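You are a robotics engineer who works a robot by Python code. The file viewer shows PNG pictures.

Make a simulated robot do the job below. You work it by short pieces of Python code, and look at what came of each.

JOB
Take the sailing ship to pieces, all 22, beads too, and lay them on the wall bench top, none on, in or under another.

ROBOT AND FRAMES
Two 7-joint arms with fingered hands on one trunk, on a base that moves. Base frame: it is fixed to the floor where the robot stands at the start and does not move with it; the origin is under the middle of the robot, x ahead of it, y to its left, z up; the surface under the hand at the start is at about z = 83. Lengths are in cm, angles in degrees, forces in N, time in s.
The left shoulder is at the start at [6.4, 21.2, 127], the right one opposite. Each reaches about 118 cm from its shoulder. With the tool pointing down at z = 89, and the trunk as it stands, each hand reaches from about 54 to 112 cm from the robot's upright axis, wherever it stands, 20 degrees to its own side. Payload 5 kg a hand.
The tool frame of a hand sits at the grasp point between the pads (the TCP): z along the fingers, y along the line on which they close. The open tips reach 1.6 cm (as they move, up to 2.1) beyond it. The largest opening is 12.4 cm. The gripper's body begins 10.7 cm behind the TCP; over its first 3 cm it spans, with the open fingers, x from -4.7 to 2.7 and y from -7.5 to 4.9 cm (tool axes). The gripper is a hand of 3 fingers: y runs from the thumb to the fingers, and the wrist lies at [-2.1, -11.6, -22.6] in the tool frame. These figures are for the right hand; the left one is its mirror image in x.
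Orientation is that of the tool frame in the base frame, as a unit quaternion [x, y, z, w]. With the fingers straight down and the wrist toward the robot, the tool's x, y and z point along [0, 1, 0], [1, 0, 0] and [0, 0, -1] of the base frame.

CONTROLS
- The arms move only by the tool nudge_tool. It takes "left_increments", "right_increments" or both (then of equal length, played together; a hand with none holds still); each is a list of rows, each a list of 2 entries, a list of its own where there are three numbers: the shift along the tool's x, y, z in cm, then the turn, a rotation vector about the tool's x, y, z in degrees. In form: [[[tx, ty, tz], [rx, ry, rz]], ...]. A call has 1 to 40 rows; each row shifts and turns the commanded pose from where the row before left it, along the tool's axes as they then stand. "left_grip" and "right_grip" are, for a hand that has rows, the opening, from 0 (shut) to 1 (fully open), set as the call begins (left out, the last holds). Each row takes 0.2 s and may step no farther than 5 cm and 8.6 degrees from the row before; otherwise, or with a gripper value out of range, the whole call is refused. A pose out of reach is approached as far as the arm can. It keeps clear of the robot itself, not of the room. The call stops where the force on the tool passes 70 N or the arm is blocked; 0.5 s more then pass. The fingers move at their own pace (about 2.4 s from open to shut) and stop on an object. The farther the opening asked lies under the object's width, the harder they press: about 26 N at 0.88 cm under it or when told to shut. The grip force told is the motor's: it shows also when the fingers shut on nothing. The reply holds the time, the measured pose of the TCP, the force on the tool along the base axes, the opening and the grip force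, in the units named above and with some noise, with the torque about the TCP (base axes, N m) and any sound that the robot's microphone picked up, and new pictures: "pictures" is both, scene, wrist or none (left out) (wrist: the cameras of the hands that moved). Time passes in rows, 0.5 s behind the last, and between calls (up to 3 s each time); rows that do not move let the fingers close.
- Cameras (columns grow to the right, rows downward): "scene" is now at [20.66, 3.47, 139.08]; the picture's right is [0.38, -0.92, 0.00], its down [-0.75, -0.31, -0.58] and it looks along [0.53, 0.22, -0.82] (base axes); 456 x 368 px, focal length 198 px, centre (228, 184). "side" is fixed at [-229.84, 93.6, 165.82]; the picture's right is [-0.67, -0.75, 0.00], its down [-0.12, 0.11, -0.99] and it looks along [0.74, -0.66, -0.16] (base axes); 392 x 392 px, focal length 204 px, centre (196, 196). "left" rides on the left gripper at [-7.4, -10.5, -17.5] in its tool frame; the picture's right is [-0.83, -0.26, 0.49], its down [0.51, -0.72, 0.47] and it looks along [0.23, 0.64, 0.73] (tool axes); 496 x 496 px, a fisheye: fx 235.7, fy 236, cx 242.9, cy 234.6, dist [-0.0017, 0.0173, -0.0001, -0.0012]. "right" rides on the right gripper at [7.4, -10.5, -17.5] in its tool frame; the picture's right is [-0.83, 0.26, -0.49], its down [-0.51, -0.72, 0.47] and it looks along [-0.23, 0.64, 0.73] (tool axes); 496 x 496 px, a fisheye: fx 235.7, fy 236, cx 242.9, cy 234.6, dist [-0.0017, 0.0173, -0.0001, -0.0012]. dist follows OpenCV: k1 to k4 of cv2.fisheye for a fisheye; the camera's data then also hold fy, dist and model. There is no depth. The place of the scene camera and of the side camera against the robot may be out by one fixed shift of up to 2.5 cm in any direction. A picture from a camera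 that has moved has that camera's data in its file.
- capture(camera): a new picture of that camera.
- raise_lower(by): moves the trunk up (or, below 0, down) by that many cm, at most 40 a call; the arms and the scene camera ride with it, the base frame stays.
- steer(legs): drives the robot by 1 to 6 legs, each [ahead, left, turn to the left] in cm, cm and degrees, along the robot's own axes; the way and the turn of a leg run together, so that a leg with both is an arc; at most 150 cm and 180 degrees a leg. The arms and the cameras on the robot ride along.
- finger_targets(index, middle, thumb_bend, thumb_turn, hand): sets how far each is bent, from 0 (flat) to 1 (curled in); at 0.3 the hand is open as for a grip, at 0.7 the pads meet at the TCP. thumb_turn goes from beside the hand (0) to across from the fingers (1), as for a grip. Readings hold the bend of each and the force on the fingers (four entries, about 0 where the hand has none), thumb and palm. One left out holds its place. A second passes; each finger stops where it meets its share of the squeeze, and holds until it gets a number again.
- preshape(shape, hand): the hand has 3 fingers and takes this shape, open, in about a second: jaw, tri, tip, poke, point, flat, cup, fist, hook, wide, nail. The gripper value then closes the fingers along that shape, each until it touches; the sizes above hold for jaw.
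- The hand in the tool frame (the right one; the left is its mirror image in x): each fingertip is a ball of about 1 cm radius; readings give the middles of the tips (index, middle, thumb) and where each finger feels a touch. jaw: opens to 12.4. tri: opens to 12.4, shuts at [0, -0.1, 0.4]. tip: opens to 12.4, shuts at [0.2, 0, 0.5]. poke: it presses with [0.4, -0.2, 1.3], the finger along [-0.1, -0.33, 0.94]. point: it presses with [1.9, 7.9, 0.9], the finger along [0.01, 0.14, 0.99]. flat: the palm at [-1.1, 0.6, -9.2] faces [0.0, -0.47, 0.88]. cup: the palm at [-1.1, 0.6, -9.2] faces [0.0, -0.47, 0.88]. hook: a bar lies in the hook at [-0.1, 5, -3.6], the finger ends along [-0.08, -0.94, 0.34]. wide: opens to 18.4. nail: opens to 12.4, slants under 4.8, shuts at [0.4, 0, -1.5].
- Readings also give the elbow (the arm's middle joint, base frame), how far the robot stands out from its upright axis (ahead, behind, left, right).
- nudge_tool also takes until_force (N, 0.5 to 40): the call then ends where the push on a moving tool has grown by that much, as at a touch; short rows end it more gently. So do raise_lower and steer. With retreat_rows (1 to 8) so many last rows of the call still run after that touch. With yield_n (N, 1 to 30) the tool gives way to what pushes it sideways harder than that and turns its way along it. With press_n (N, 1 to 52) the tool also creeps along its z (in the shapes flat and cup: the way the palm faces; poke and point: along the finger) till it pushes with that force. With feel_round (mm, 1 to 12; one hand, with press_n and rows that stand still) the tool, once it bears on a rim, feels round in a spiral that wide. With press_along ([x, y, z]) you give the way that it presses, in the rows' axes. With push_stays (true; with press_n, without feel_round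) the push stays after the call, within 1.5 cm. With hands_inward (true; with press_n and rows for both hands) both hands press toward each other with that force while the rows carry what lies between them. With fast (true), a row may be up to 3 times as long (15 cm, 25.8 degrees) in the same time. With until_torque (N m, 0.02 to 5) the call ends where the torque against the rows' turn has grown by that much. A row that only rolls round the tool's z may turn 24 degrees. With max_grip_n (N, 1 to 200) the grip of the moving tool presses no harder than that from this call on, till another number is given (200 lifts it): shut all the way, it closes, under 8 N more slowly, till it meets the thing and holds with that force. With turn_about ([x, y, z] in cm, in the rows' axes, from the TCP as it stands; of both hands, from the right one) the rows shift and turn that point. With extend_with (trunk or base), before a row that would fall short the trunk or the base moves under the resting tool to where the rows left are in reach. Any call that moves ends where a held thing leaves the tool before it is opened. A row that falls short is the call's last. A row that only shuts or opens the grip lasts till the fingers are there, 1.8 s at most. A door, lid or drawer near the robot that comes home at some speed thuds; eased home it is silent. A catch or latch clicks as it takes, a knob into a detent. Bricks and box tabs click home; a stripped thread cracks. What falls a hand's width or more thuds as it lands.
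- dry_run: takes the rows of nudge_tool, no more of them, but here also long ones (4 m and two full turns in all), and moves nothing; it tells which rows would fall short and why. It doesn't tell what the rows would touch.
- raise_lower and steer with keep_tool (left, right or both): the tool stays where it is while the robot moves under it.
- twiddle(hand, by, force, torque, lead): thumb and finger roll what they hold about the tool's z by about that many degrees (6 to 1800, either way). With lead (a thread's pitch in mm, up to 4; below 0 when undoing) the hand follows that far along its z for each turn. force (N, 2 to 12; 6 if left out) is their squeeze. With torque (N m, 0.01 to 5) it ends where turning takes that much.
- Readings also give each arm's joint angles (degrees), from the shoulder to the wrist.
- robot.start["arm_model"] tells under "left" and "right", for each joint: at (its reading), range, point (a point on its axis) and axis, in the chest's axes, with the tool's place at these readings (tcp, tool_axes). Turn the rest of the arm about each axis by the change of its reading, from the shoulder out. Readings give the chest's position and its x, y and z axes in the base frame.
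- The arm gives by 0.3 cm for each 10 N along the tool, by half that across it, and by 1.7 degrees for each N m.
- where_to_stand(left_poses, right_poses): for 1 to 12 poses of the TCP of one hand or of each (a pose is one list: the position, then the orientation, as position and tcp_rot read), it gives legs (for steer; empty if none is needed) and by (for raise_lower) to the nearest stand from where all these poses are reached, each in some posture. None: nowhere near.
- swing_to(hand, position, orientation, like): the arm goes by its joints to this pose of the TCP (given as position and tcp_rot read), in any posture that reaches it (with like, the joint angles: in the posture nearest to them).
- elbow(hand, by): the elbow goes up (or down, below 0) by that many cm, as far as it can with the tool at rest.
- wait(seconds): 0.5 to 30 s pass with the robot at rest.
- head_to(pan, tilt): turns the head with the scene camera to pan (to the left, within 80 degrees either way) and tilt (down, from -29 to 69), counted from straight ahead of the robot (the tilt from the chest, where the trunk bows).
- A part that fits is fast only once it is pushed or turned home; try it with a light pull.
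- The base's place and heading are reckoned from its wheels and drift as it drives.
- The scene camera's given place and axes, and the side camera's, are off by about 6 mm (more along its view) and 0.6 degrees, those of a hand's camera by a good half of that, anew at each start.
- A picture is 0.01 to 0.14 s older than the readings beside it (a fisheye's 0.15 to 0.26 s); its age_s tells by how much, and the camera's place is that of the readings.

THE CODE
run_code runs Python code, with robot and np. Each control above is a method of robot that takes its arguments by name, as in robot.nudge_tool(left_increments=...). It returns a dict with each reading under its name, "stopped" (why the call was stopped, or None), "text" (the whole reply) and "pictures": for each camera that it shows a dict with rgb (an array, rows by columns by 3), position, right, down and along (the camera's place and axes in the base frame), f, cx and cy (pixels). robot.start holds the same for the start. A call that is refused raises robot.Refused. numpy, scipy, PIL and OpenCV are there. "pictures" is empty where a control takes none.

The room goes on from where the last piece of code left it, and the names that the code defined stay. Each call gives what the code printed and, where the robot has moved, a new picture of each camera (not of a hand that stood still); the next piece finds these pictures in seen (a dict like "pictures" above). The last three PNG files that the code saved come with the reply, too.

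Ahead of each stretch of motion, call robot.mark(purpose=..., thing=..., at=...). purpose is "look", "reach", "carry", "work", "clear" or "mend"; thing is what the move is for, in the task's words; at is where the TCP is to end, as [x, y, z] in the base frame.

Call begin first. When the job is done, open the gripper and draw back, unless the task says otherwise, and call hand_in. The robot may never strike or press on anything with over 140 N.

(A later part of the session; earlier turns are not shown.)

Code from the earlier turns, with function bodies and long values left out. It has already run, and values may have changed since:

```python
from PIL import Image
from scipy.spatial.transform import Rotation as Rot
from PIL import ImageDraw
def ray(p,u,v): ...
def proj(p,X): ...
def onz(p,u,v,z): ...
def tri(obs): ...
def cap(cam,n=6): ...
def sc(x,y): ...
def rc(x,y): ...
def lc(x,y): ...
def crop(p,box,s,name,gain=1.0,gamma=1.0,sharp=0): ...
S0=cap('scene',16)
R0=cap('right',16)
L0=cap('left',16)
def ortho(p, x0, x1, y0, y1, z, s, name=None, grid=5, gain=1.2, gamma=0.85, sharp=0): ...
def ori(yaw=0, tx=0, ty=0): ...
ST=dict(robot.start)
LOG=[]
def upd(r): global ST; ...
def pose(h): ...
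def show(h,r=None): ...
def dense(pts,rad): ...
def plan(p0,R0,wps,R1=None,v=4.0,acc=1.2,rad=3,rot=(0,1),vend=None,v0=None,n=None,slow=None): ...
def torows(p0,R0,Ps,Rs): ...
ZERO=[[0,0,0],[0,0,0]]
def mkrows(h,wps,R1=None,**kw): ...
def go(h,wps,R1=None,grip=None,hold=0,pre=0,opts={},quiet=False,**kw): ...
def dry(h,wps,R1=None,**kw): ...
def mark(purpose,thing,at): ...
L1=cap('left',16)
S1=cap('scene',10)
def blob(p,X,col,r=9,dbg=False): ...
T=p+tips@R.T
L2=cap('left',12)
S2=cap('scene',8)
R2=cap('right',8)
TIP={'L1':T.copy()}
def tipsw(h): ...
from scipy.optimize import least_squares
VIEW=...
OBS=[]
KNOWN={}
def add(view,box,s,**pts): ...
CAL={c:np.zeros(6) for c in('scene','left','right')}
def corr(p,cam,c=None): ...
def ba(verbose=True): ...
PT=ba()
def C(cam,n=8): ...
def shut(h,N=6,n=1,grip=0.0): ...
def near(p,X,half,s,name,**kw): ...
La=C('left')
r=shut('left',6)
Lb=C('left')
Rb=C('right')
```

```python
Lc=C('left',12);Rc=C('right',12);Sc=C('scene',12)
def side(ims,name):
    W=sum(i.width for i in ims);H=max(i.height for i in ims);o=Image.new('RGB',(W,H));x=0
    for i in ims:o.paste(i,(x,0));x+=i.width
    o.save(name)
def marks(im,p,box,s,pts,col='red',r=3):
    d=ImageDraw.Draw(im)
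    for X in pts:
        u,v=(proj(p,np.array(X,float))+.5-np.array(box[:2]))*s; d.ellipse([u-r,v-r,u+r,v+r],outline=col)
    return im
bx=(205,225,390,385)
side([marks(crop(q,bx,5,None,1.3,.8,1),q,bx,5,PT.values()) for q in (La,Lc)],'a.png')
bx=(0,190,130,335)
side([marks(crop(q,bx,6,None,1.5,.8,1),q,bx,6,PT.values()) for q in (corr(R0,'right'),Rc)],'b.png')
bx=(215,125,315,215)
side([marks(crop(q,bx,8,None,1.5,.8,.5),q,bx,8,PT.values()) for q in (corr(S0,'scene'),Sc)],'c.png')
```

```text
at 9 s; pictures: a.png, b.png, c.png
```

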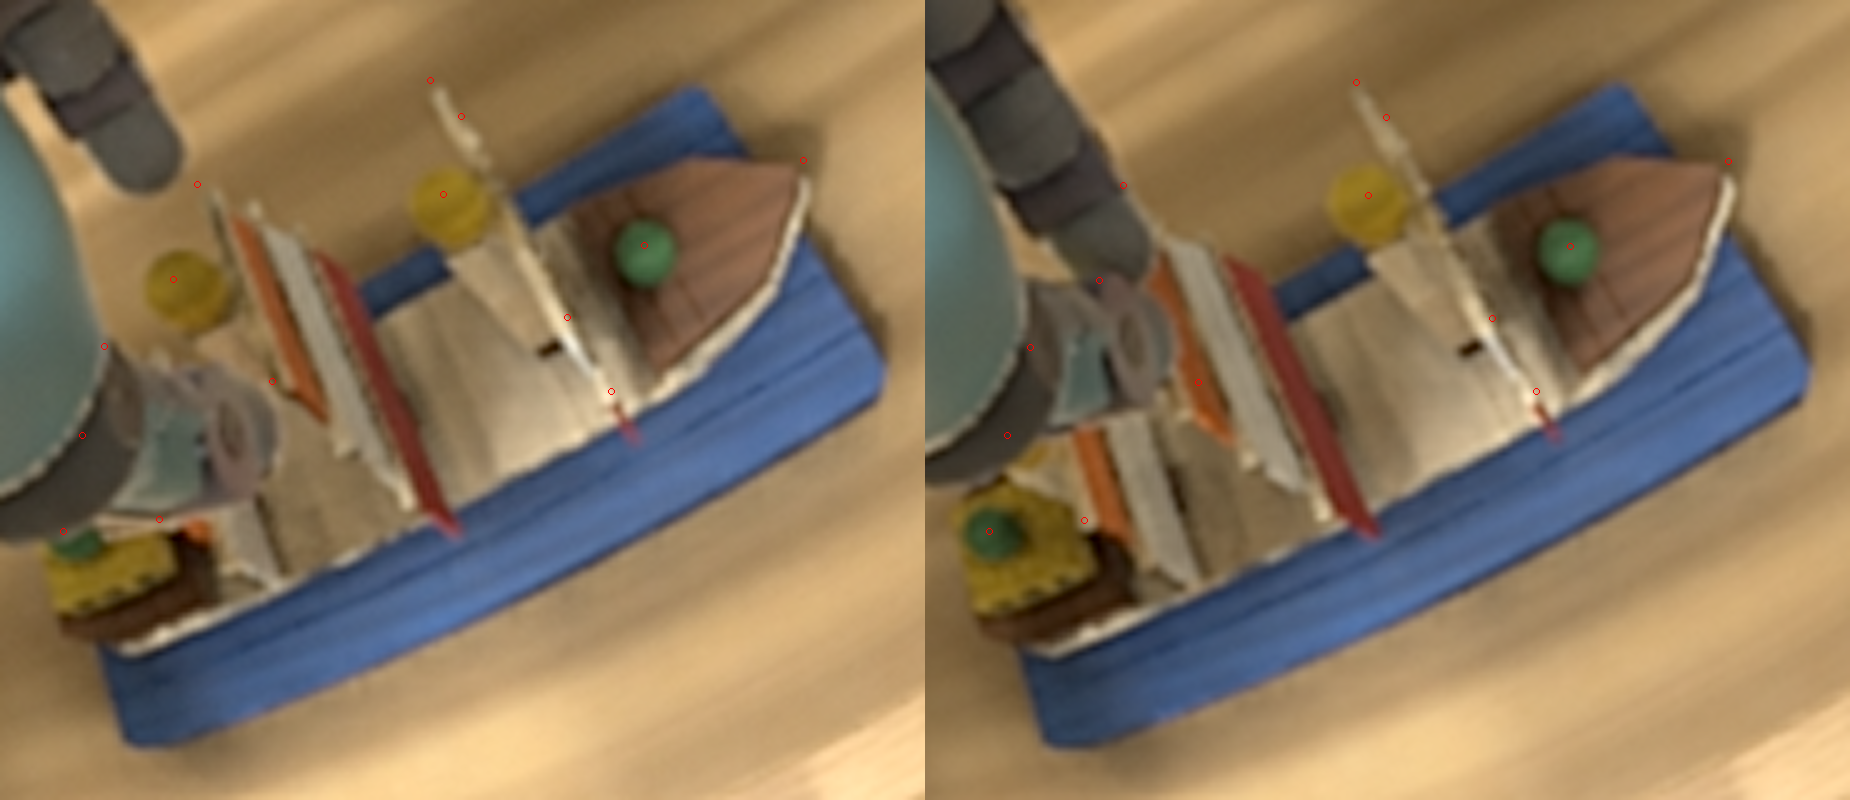

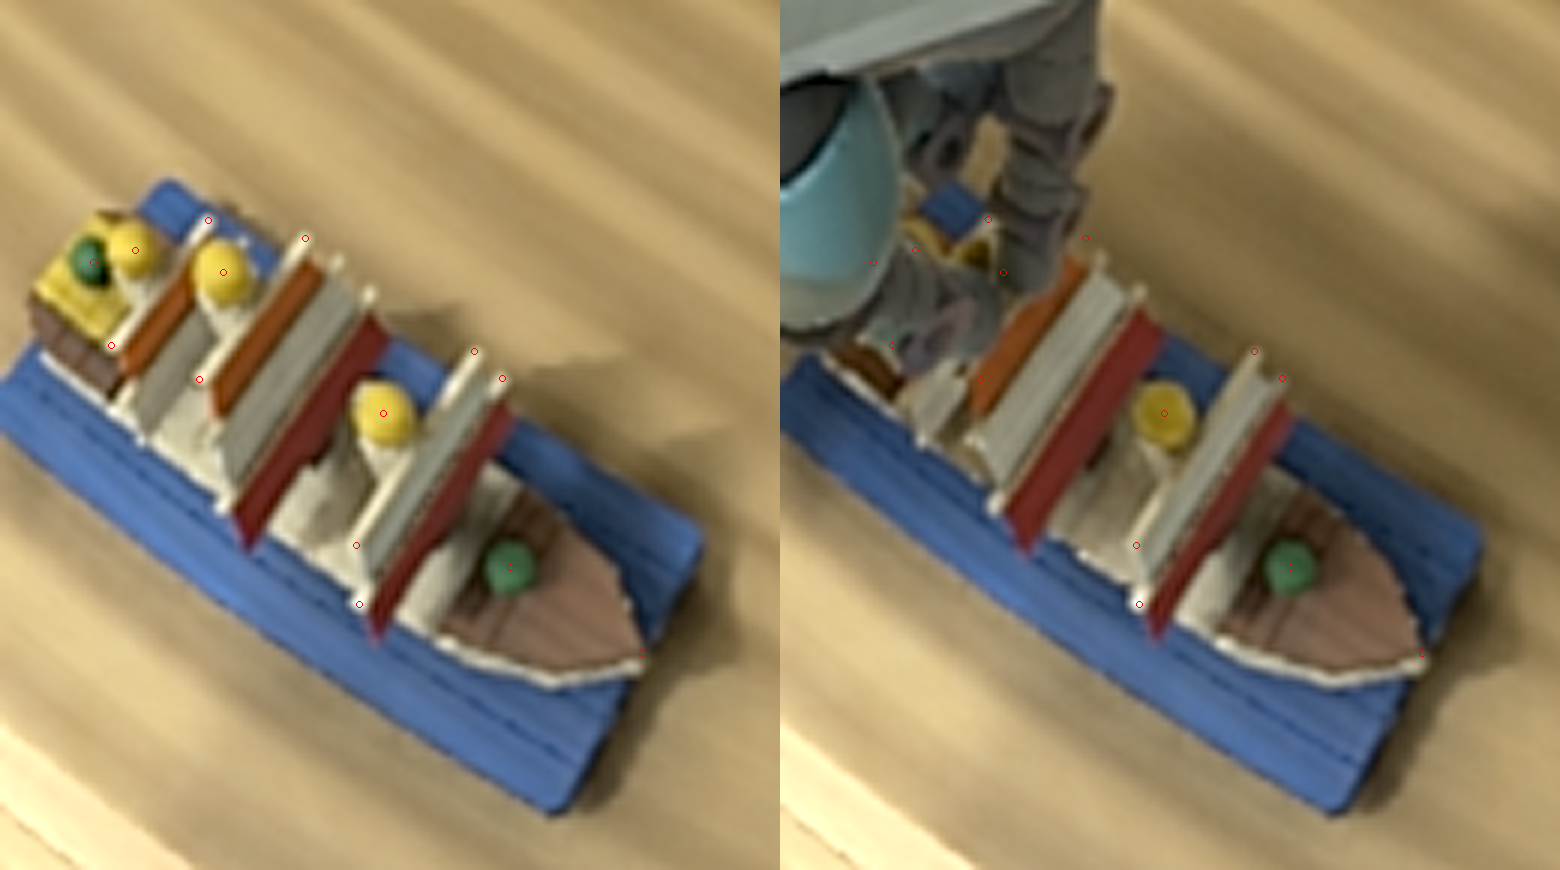

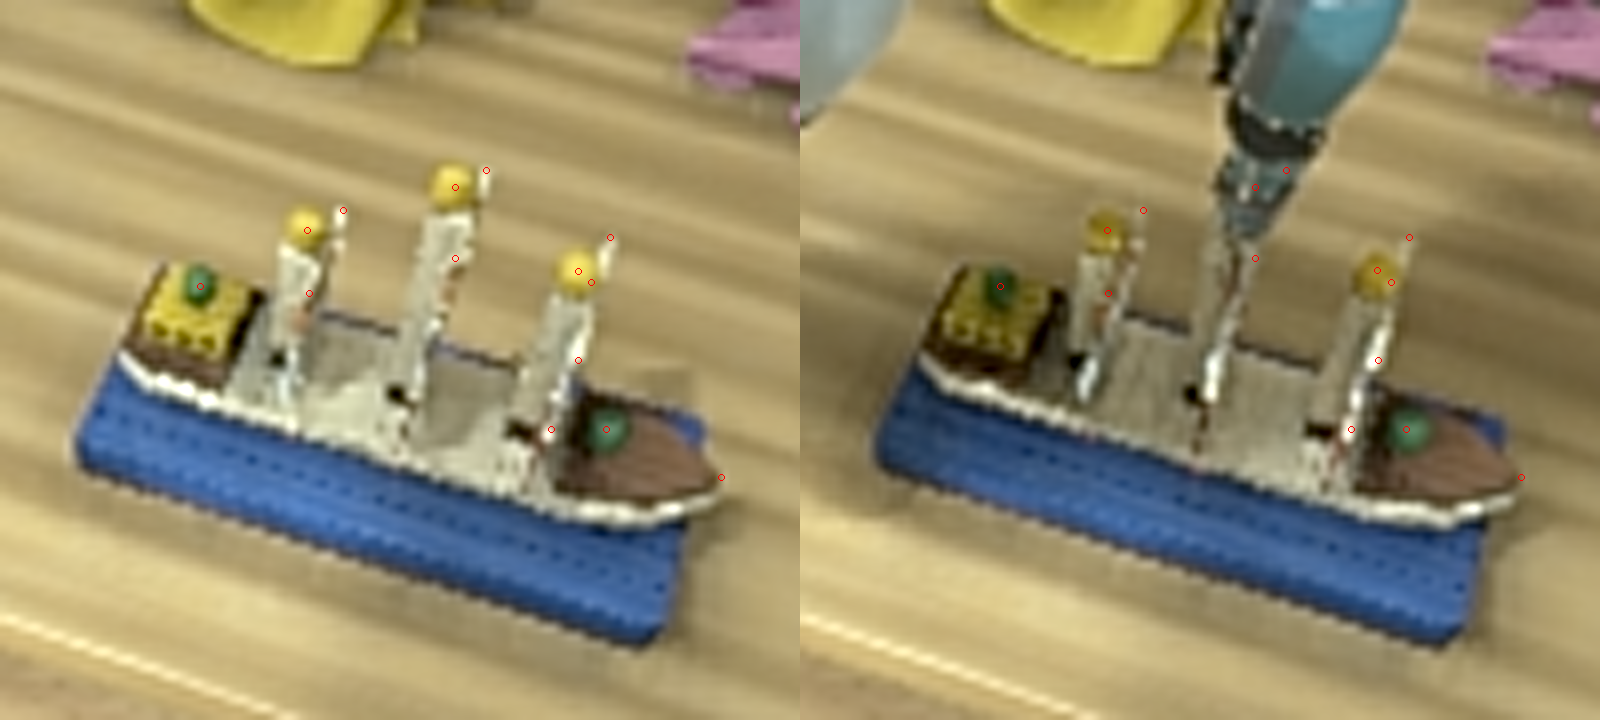

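```python
mark('mend','bead on the main mast',pose('left')[0])
TIP['Lc']=tipsw('left')
r=shut('left',6,grip=0.28)
Ld=C('left',12);Rd=C('right',12);Sd=C('scene',12);TIP['Ld']=tipsw('left')
bx=(205,225,305,345)
side([marks(crop(q,bx,8,None,1.3,.8,1),q,bx,8,list(PT.values())+list(TIP['Ld'])) for q in (La,Ld)],'a.png')
bx=(0,190,110,315)
side([marks(crop(q,bx,8,None,1.7,.8,1),q,bx,8,list(PT.values())+list(TIP['Ld'])) for q in (corr(R0,'right'),Rd)],'b.png')
bx=(235,125,305,205)
side([marks(crop(q,bx,11,None,1.5,.8,.5),q,bx,11,list(PT.values())+list(TIP['Ld'])) for q in (corr(S0,'scene'),Sd)],'c.png')
```

```text
left t 10.0 pos [ 62.13   7.37 100.45] rot [0.   0.   0.08] F [0.2, -0.9, 0.3] T [0.02, 0.0, -0.01] gap 3.21 grip 0.1 ff [0.0, 0.0, 0.0, 0.1, 0.1, 0.0] stop None []
  tips [[64.84, 7.26, 99.92], [61.68, 8.7, 106.19], [59.33, 7.43, 100.06]]
at 10 s; pictures: scene, left, side, a.png, b.png, c.png
```

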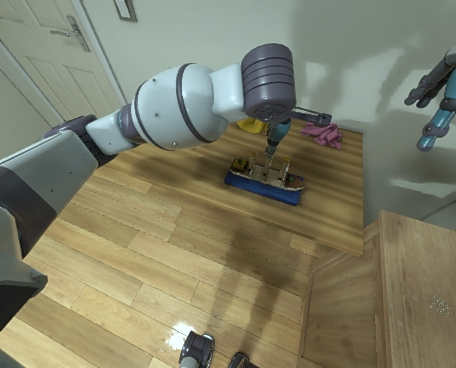

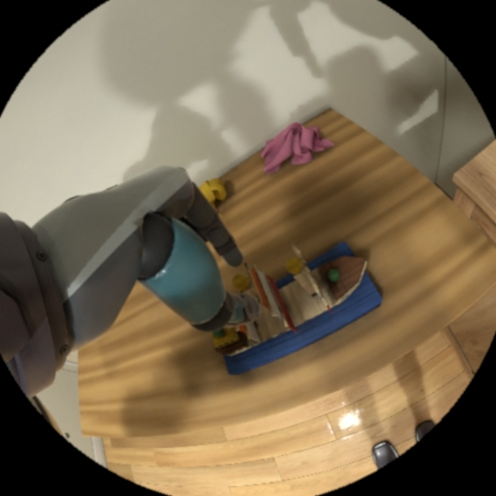

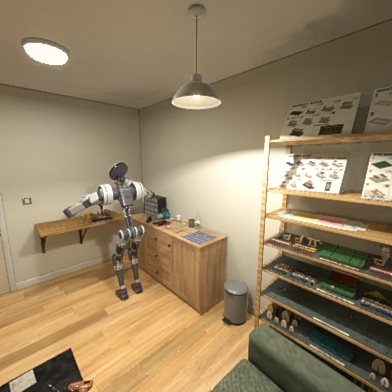

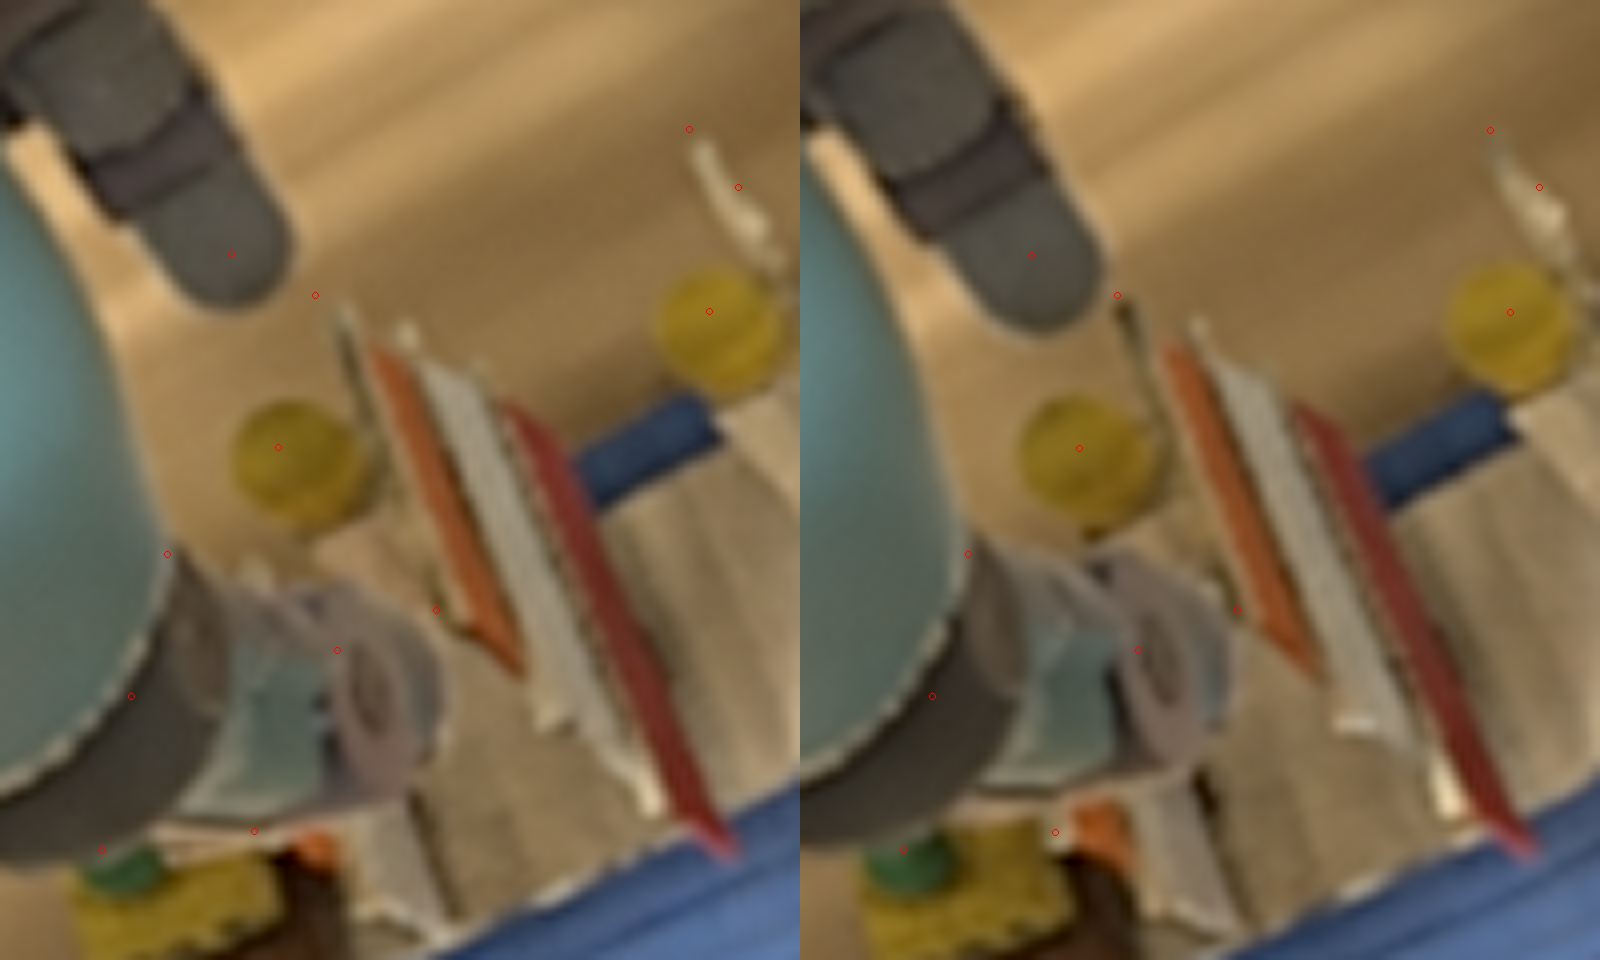

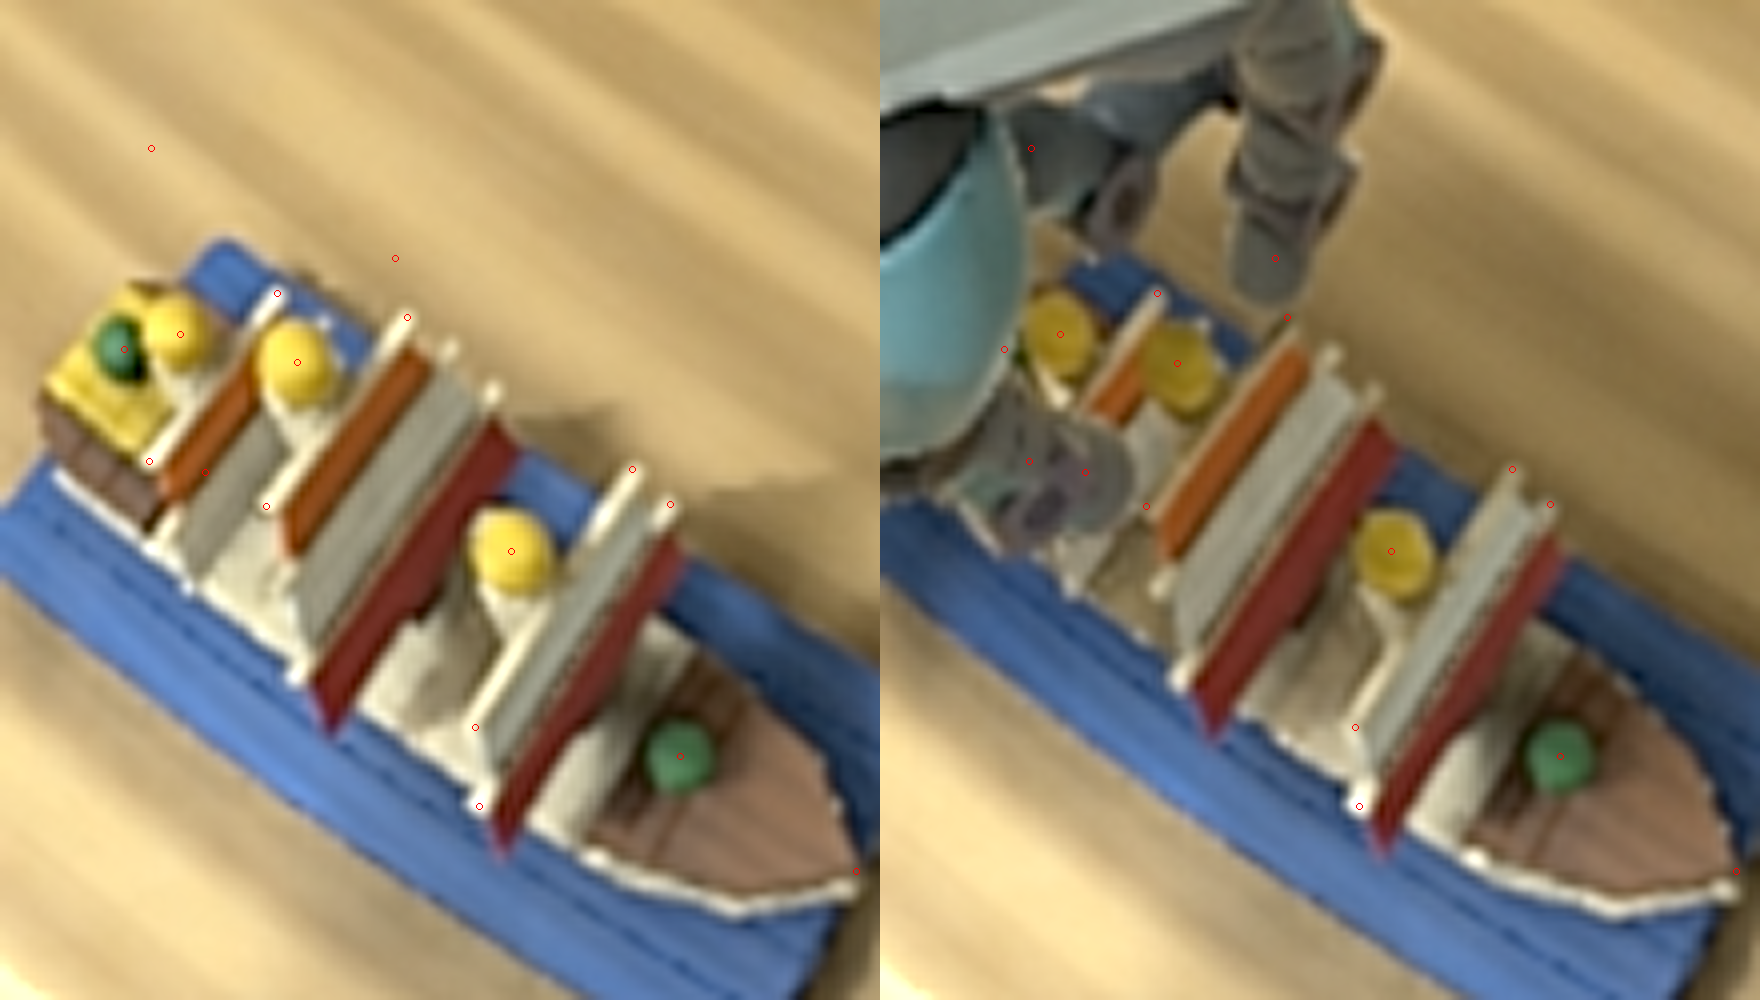

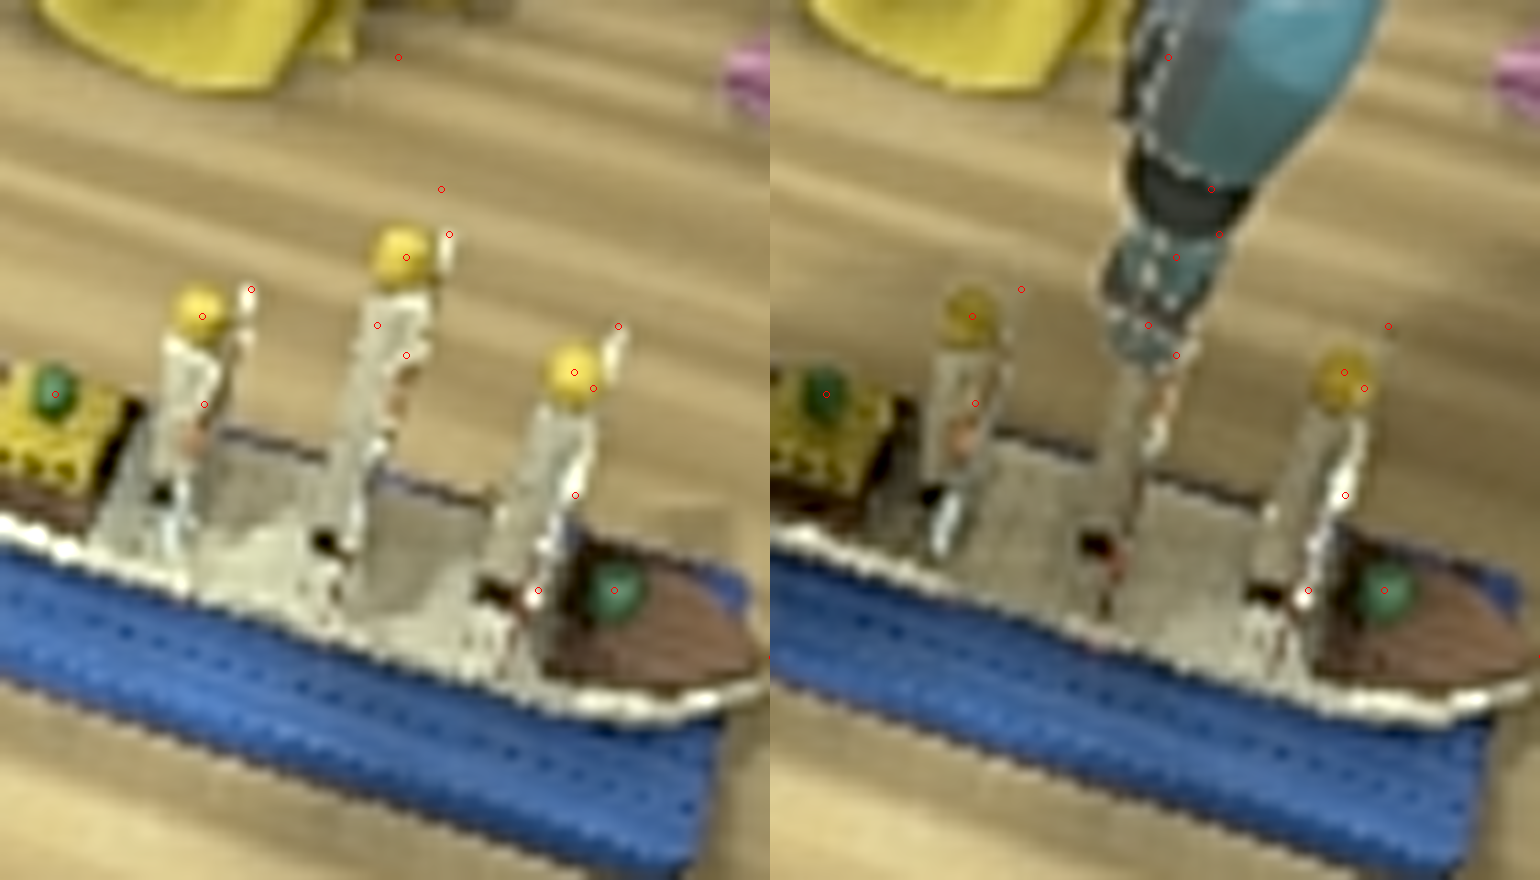

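```python
VIEW['Ld']=(cap('left',12),'left');VIEW['Rd']=(cap('right',12),'right');VIEW['Sd']=(cap('scene',12),'scene')
add('Ld',(205,225),8,main=(288,460),fore=(714,328),idd=(236,272))
add('Ld',(205,225),5,gb=(643,252),bow=(802,172))
add('Rd',(0,190),8,main=(298,367),fore=(515,554),miz=(180,333),gb=(680,757),idd=(390,268),tdd=(208,475))
add('Sd',(235,125),11,tdd=(378,330),fore=(574,377),miz=(202,314),gb=(615,590),gs=(57,392))
KNOWN.update(idd=TIP['Ld'][0],tdd=TIP['Ld'][2])
def ba(verbose=True,vs=.07):
    from collections import Counter
    cnt=Counter(k for _,k,_,_ in OBS)
    obs=[o for o in OBS if o[1] in KNOWN or cnt[o[1]]>1]
    names=sorted({k for _,k,_,_ in obs if k not in KNOWN})
    X0={k:tri([(VIEW[v][0],u,w) for v,kk,u,w in obs if kk==k])[0] for k in names}
    cams=['scene','left','right']; vn=list(VIEW); n0=18+3*len(vn)
    def res(x):
        cs={c:x[6*i:6*i+6] for i,c in enumerate(cams)}; pts=dict(zip(names,x[n0:].reshape(-1,3))); pts.update(KNOWN)
        dv=dict(zip(vn,x[18:n0].reshape(-1,3)))
        cv={v:corr(p,c,cs[c]) for v,(p,c) in VIEW.items()}
        r=[(proj(cv[v],pts[k]-(0 if (k in KNOWN and VIEW[v][1]=='left') else dv[v]))-[u,w])/(.8 if k in KNOWN else .5) for v,k,u,w in obs]
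        pr=[cs['scene']/[1.2,1.2,1.5,.6,.6,.6],cs['left']/([.3]*3+[.35]*3),cs['right']/([.3]*3+[.35]*3)]+[dv[v]/(.2 if v in('L1','L2') else .04) for v in vn]
        return np.concatenate(r+pr)
    s=least_squares(res,np.r_[np.zeros(n0),np.concatenate([X0[k] for k in names])],loss='soft_l1')
    for i,c in enumerate(cams): CAL[c]=s.x[6*i:6*i+6]
    pts=dict(zip(names,s.x[n0:].reshape(-1,3)))
    sd=np.sqrt(np.diag(np.linalg.inv(s.jac.T@s.jac)))[n0:].reshape(-1,3)
    if verbose:
        print(CAL); print(dict(zip(vn,s.x[18:n0].reshape(-1,3).round(2).tolist())))
        for k,e in zip(names,sd): print(k,pts[k],e)
        rr=s.fun[:2*len(obs)].reshape(-1,2); print('rms',np.sqrt((rr**2).mean()),[(o[0],o[1],r) for o,r in zip(obs,rr) if np.abs(r).max()>1.3])
    return pts
PT=ba()
```

```text
{'scene': array([-0.02,  0.06, -0.67, -0.41, -0.08,  0.04]), 'left': array([ 0.22,  0.27, -0.09, -0.08,  0.26, -0.1 ]), 'right': array([ 0.36,  0.12,  0.23, -0.21,  0.31,  0.06])}
{'S0': [-0.01, -0.01, -0.01], 'S1': [0.0, 0.0, 0.0], 'S2': [0.0, 0.0, 0.0], 'R0': [-0.0, -0.01, -0.01], 'R2': [0.0, 0.0, 0.0], 'L0': [-0.0, -0.0, 0.0], 'L1': [-0.03, 0.34, -0.09], 'L2': [-0.07, 0.07, -0.06], 'Ld': [0.02, 0.01, 0.02], 'Rd': [0.01, 0.01, 0.01], 'Sd': [0.0, -0.0, 0.0]}
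bow [62.63 -5.32 87.97] [0.18 0.12 0.42]
f1f [66.38  1.93 92.68] [0.17 0.12 0.3 ]
f1n [58.45  1.68 92.79] [0.13 0.12 0.3 ]
f2f [65.47  1.89 96.15] [0.15 0.1  0.26]
f2n [59.29  1.62 95.91] [0.13 0.11 0.27]
fore [62.37  2.61 97.05] [0.12 0.1  0.23]
gb [62.53 -0.52 89.03] [0.17 0.1  0.39]
gs [62.02 16.68 90.76] [0.14 0.14 0.25]
m3f [64.55  6.9  98.55] [0.13 0.11 0.23]
m3n [59.88  6.77 98.47] [0.12 0.11 0.23]
main [62.21  7.6  99.52] [0.11 0.1  0.2 ]
miz [62.11 12.64 95.6 ] [0.12 0.12 0.21]
z2f [64.42 11.92 94.64] [0.15 0.13 0.27]
z2n [59.76 11.76 94.61] [0.13 0.13 0.26]
rms 0.5271324485640152 [('L1', 'i1', array([1.65, 0.55])), ('L2', 'i2', array([0.89, 3.29])), ('S2', 't2', array([-0.28, -1.62])), ('Ld', 'idd', array([-0.17, -1.57]))]
at 10 s; pictures: none, as the robot has not moved
```

```python
r=go('left',[[62.2,7.7,100.05]],ori(),v=.3,acc=.3,hold=1)
print(tipsw('left'))
Le=C('left',10);Re=C('right',10)
side([marks(crop(Le,(205,225,305,345),8,None,1.3,.8,1),Le,(205,225),8,list(PT.values())+list(tipsw('left'))),marks(crop(Re,(0,190,110,315),8,None,1.7,.8,1),Re,(0,190),8,list(PT.values())+list(tipsw('left')))],'a.png')
```

```text
left t 11.0 pos [ 62.15   7.79 100.1 ] rot [0.   0.   0.08] F [0.6, -0.5, -0.1] T [-0.01, 0.01, 0.01] gap 3.21 grip 0.0 ff [0.0, 0.0, 0.0, 0.1, 0.0, 0.1] stop None []
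[[ 64.86   7.68  99.57]
 [ 61.7    9.12 105.84]
 [ 59.35   7.85  99.71]]
at 11 s; pictures: scene, left, side, a.png
```

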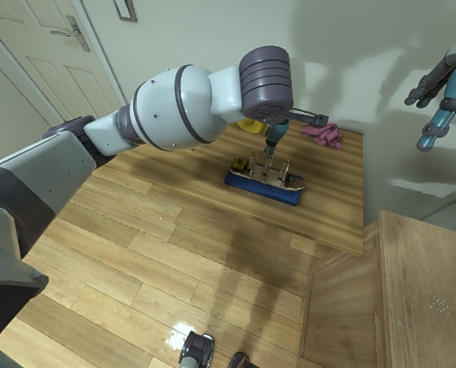

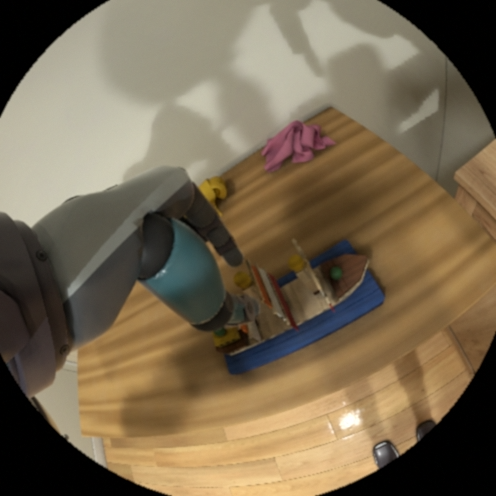

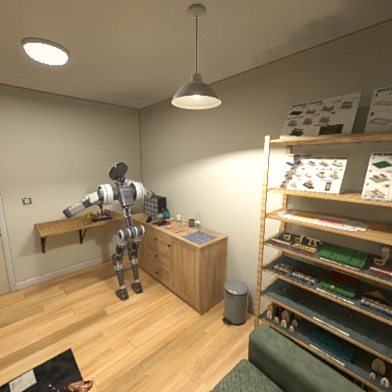

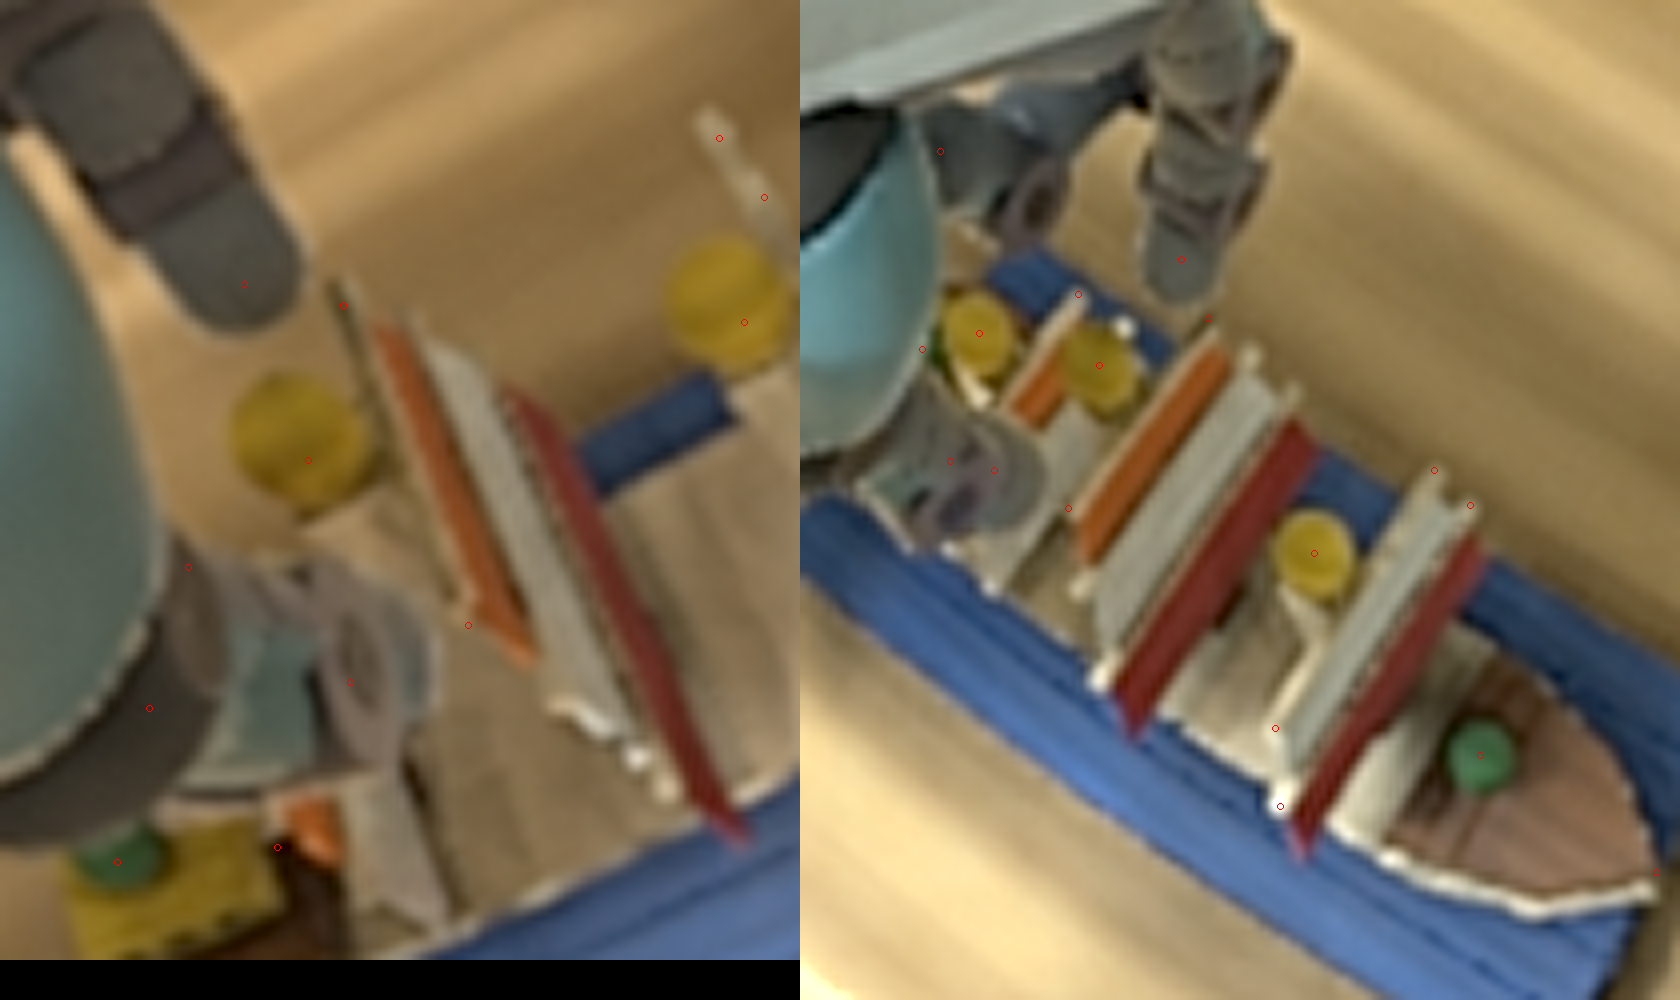

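```python
def camtool(p,h):
    pp,R=pose(h); Rc=np.array([p['right'],p['down'],p['along']]).T
    return R.T@(p['position']-pp),Rot.from_matrix(R.T@Rc).as_rotvec(degrees=True)
for i in range(4):
    r=robot.capture(camera='left'); p=r['pictures']['left']; print(p['position'],p['right'].round(4).tolist(),p['age_s'],camtool(p,'left'),r.get('left_position'),r.get('left_tcp_rot'))
print(r['text'])
p=seen['left'];print(p['position'],p['right'].tolist(),p['age_s'],camtool(p,'left'))
for v in ('L0','L1','L2','Ld'):
    p=VIEW[v][0]; print(v,p['position'],np.round(p['right'],4).tolist(),np.round(p['along'],4).tolist())
print([ (l['left_position'],l['left_tcp_rot']) for l in LOG])
print(Le['position'],Le['right'].tolist(),Le['along'].tolist())
```

```text
[ 51.87   0.5  117.73] [-0.2618, -0.8306, -0.4915] 0.242 (array([ -7.28, -10.29, -17.63]), array([ -31.68,  -48.85, -144.13])) None None
[ 51.87   0.5  117.73] [-0.2618, -0.8306, -0.4915] 0.242 (array([ -7.28, -10.29, -17.63]), array([ -31.68,  -48.85, -144.13])) None None
[ 51.87   0.5  117.73] [-0.2618, -0.8306, -0.4915] 0.242 (array([ -7.28, -10.29, -17.63]), array([ -31.68,  -48.85, -144.13])) None None
[ 51.87   0.5  117.73] [-0.2618, -0.8306, -0.4915] 0.242 (array([ -7.28, -10.29, -17.63]), array([ -31.68,  -48.85, -144.13])) None None
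taken
[ 51.87   0.5  117.73] [-0.2618, -0.8306, -0.4915] 0.242 (array([ -7.28, -10.29, -17.63]), array([ -31.68,  -48.85, -144.13]))
L0 [ 56.02  40.48 131.9 ] [-0.263, -0.83, -0.4918] [0.6405, 0.2309, -0.7323]
L1 [ 52.46  16.45 124.5 ] [-0.2607, -0.8297, -0.4936] [0.6407, 0.2338, -0.7313]
L2 [ 51.34   0.53 121.59] [-0.2611, -0.8303, -0.4923] [0.6406, 0.2325, -0.7318]
Ld [ 51.57   0.02 118.01] [-0.2623, -0.8296, -0.4929] [0.6393, 0.2333, -0.7328]
[([66.52, 47.87, 114.23], [0.707, 0.708, 0.0, 0.0]), ([63.04, 23.78, 107.0], [0.707, 0.708, 0.001, 0.0]), ([61.8, 8.01, 103.95], [0.707, 0.708, 0.0, 0.0]), ([62.12, 7.36, 100.43], [0.707, 0.708, -0.001, 0.0]), ([62.12, 7.35, 100.48], [0.707, 0.708, 0.0, 0.0]), ([62.13, 7.37, 100.45], [0.707, 0.708, 0.0, 0.0]), ([62.15, 7.79, 100.1], [0.707, 0.708, 0.0, 0.0])]
[ 51.56   0.43 117.56] [-0.263416100039181, -0.8325478969621607, -0.4873150495357517] [0.6385775766780305, 0.22814966391303304, -0.7349601413820921]
at 11 s; pictures: none, as the robot has not moved
```

```python
MOUNT={}
for h in('left','right'):
    p=robot.start['pictures'][h]; R=Rot.from_quat(robot.start[h+'_tcp_rot']).as_matrix()
    Rc=R.T@np.array([p['right'],p['down'],p['along']]).T; U,_,Vt=np.linalg.svd(Rc)
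    MOUNT[h]=(np.array([-7.4 if h=='left' else 7.4,-10.5,-17.55]),U@Vt)
def place(p,h,pos,R):
    q=dict(p); q['position']=np.array(pos)+R@MOUNT[h][0]; q['right'],q['down'],q['along']=(R@MOUNT[h][1]).T; return q
SC0={k:np.array(robot.start['pictures']['scene'][k]) for k in('position','right','down','along')}
def cap(cam,n=6):
    ps=[robot.capture(camera=cam)['pictures'][cam] for _ in range(n)]
    p=dict(ps[-1]); p['rgb']=np.mean([np.asarray(q['rgb'],float) for q in ps],0)
    if cam in MOUNT: p=place(p,cam,*pose(cam))
    elif cam=='scene' and np.linalg.norm(p['position']-SC0['position'])<.5 and p['along']@SC0['along']>.9999: p.update(SC0)
    return p
QL=Rot.from_quat([.707,.7075,0,0]).as_matrix();QR=Rot.from_quat([.707,.707,.001,.001]).as_matrix()
for v,pos in dict(L0=[66.53,47.87,114.22],L1=[63.04,23.78,107],L2=[61.8,8.01,103.95],Ld=[62.13,7.37,100.45]).items():
    VIEW[v]=(place(VIEW[v][0],'left',pos,QL),'left')
for v in('R0','R2','Rd'): VIEW[v]=(place(VIEW[v][0],'right',[64.09,-18.27,115.76],QR),'right')
for v in('S0','S1','S2','Sd'): VIEW[v][0].update(SC0)
VIEW['Le']=(cap('left',10),'left');VIEW['Re']=(cap('right',10),'right')
add('Le',(205,225),8,main=(300,440),fore=(728,305),ie=(236,272))
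add('Re',(0,190),8,ie=(381,265),te=(200,470))
KNOWN.update(ie=tipsw('left')[0],te=tipsw('left')[2])
PT=ba()
```

```text
{'scene': array([-0.03,  0.05, -0.73, -0.42, -0.05, -0.02]), 'left': array([ 0.15,  0.32, -0.22, -0.11,  0.22, -0.26]), 'right': array([ 0.33,  0.13,  0.14, -0.19,  0.3 ,  0.03])}
{'S0': [-0.01, -0.01, -0.01], 'S1': [0.0, 0.0, 0.0], 'S2': [0.0, 0.0, 0.0], 'R0': [-0.0, -0.02, -0.01], 'R2': [-0.0, 0.0, -0.0], 'L0': [0.0, -0.01, 0.0], 'L1': [-0.04, 0.47, -0.14], 'L2': [0.05, -0.05, -0.0], 'Ld': [-0.0, 0.03, 0.01], 'Rd': [0.01, 0.0, 0.01], 'Sd': [0.0, 0.0, 0.0], 'Le': [0.01, -0.01, 0.01], 'Re': [-0.0, 0.01, 0.0]}
bow [62.62 -5.37 88.09] [0.16 0.12 0.39]
f1f [66.38  1.9  92.75] [0.15 0.11 0.29]
f1n [58.43  1.64 92.85] [0.12 0.11 0.28]
f2f [65.47  1.86 96.21] [0.14 0.1  0.25]
f2n [59.28  1.59 95.96] [0.12 0.11 0.25]
fore [62.37  2.59 97.11] [0.11 0.09 0.22]
gb [62.52 -0.57 89.11] [0.16 0.1  0.37]
gs [62.02 16.67 90.78] [0.13 0.13 0.24]
m3f [64.55  6.89 98.58] [0.13 0.1  0.22]
m3n [59.88  6.76 98.5 ] [0.11 0.1  0.21]
main [62.22  7.58 99.54] [0.11 0.09 0.19]
miz [62.11 12.64 95.62] [0.11 0.11 0.2 ]
z2f [64.43 11.91 94.67] [0.14 0.12 0.26]
z2n [59.75 11.76 94.63] [0.12 0.12 0.25]
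rms 0.4568976326435092 [('L1', 'i1', array([1.54, 1.51])), ('L2', 'i2', array([1.46, 1.42])), ('S2', 't2', array([-0.43, -1.4 ]))]
at 11 s; pictures: none, as the robot has not moved
```

```python
mark('reach','bead on the main mast',pose('left')[0])
r=shut('left',5,grip=0.04)
print(r['left_fingertips'],r['left_bend'])
def duo(h='left',X=None,name='a.png',pts=(),hl=55,hr=55,s=8):
    X=pose(h)[0] if X is None else np.array(X); ims=[]
    for cam,half in ((h,hl),('right' if h=='left' else 'left',hr)):
        q=C(cam,8); u,v=proj(q,X); bx=(int(u)-half,int(v)-half,int(u)+half,int(v)+half); print(cam,'box',bx[:2],s)
        ims.append(marks(crop(q,bx,s,None,1.5,.8,1),q,bx,s,list(pts)+list(tipsw(h))))
    side(ims,name)
duo(pts=[PT['main']])
```

```text
left t 12.4 pos [ 62.15   7.78 100.08] rot [0.   0.   0.08] F [-0.3, 0.6, 1.2] T [-0.02, -0.03, 0.0] gap 0.87 grip 4.8 ff [5.4, 0.0, 0.0, 0.1, 5.3, 0.0] stop None []
  tips [[63.48, 7.46, 99.45], [61.73, 9.12, 106.39], [60.57, 7.73, 99.66]]
[[-0.32, 1.33, 0.63], [1.34, -0.42, -6.31], [-0.05, -1.58, 0.42]] [0.65, 0.96, 0.67, 1.0]
left box (182, 224) 8
right box (-21, 178) 8
at 12 s; pictures: scene, left, side, a.png
```

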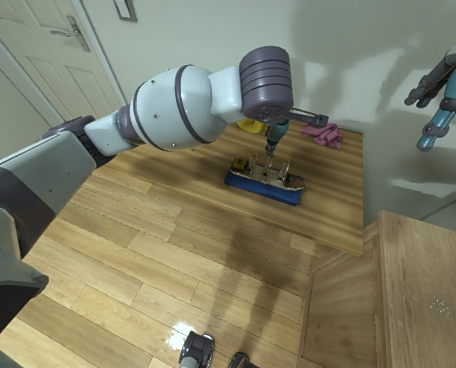

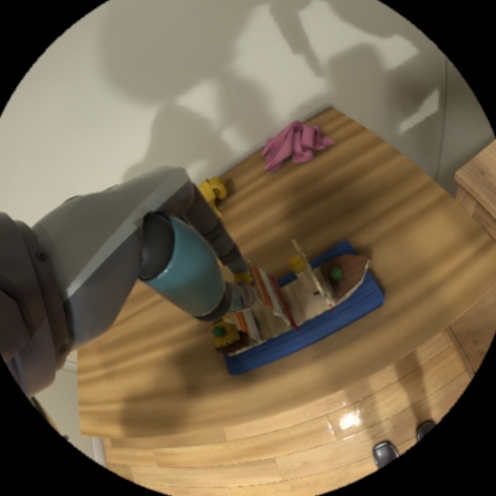

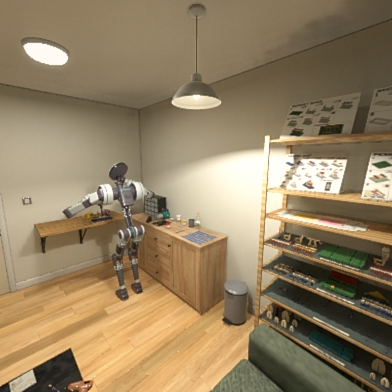

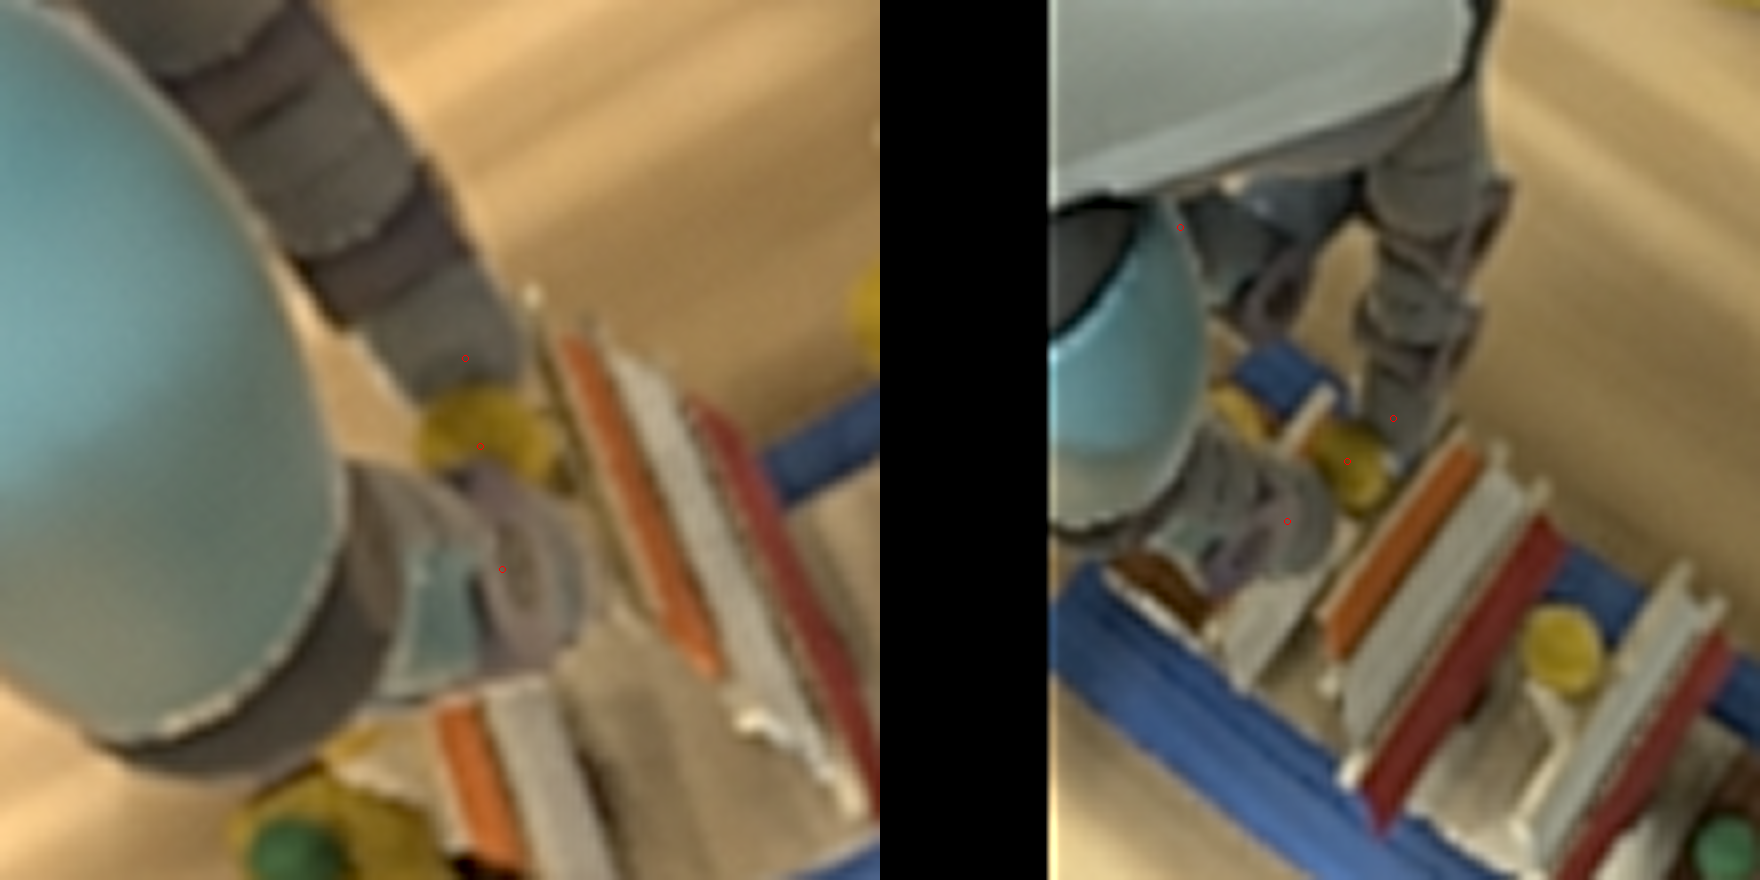

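```python
mark('work','bead on the main mast',pose('left')[0]+[0,0,1.5])
r=go('left',[pose('left')[0]+[0,0,1.5]],v=.5,acc=.3,hold=1,opts=dict(until_force=4))
duo(pts=[PT['main'],PT['m3f'],PT['m3n']])
Sx=C('scene');marks(crop(Sx,(235,125,305,205),11,None,1.5,.8,.5),Sx,(235,125),11,PT.values()).save('b.png')
```

```text
left t 13.6 pos [ 62.26   7.84 101.67] rot [ 0.   -0.16  0.08] F [0.7, -0.1, 1.0] T [0.02, -0.03, 0.01] gap 0.85 grip 4.6 ff [5.4, 0.1, 0.0, 0.0, 5.4, 0.0] stop None []
left box (182, 224) 8
right box (-23, 171) 8
at 14 s; pictures: scene, left, side, a.png, b.png
```

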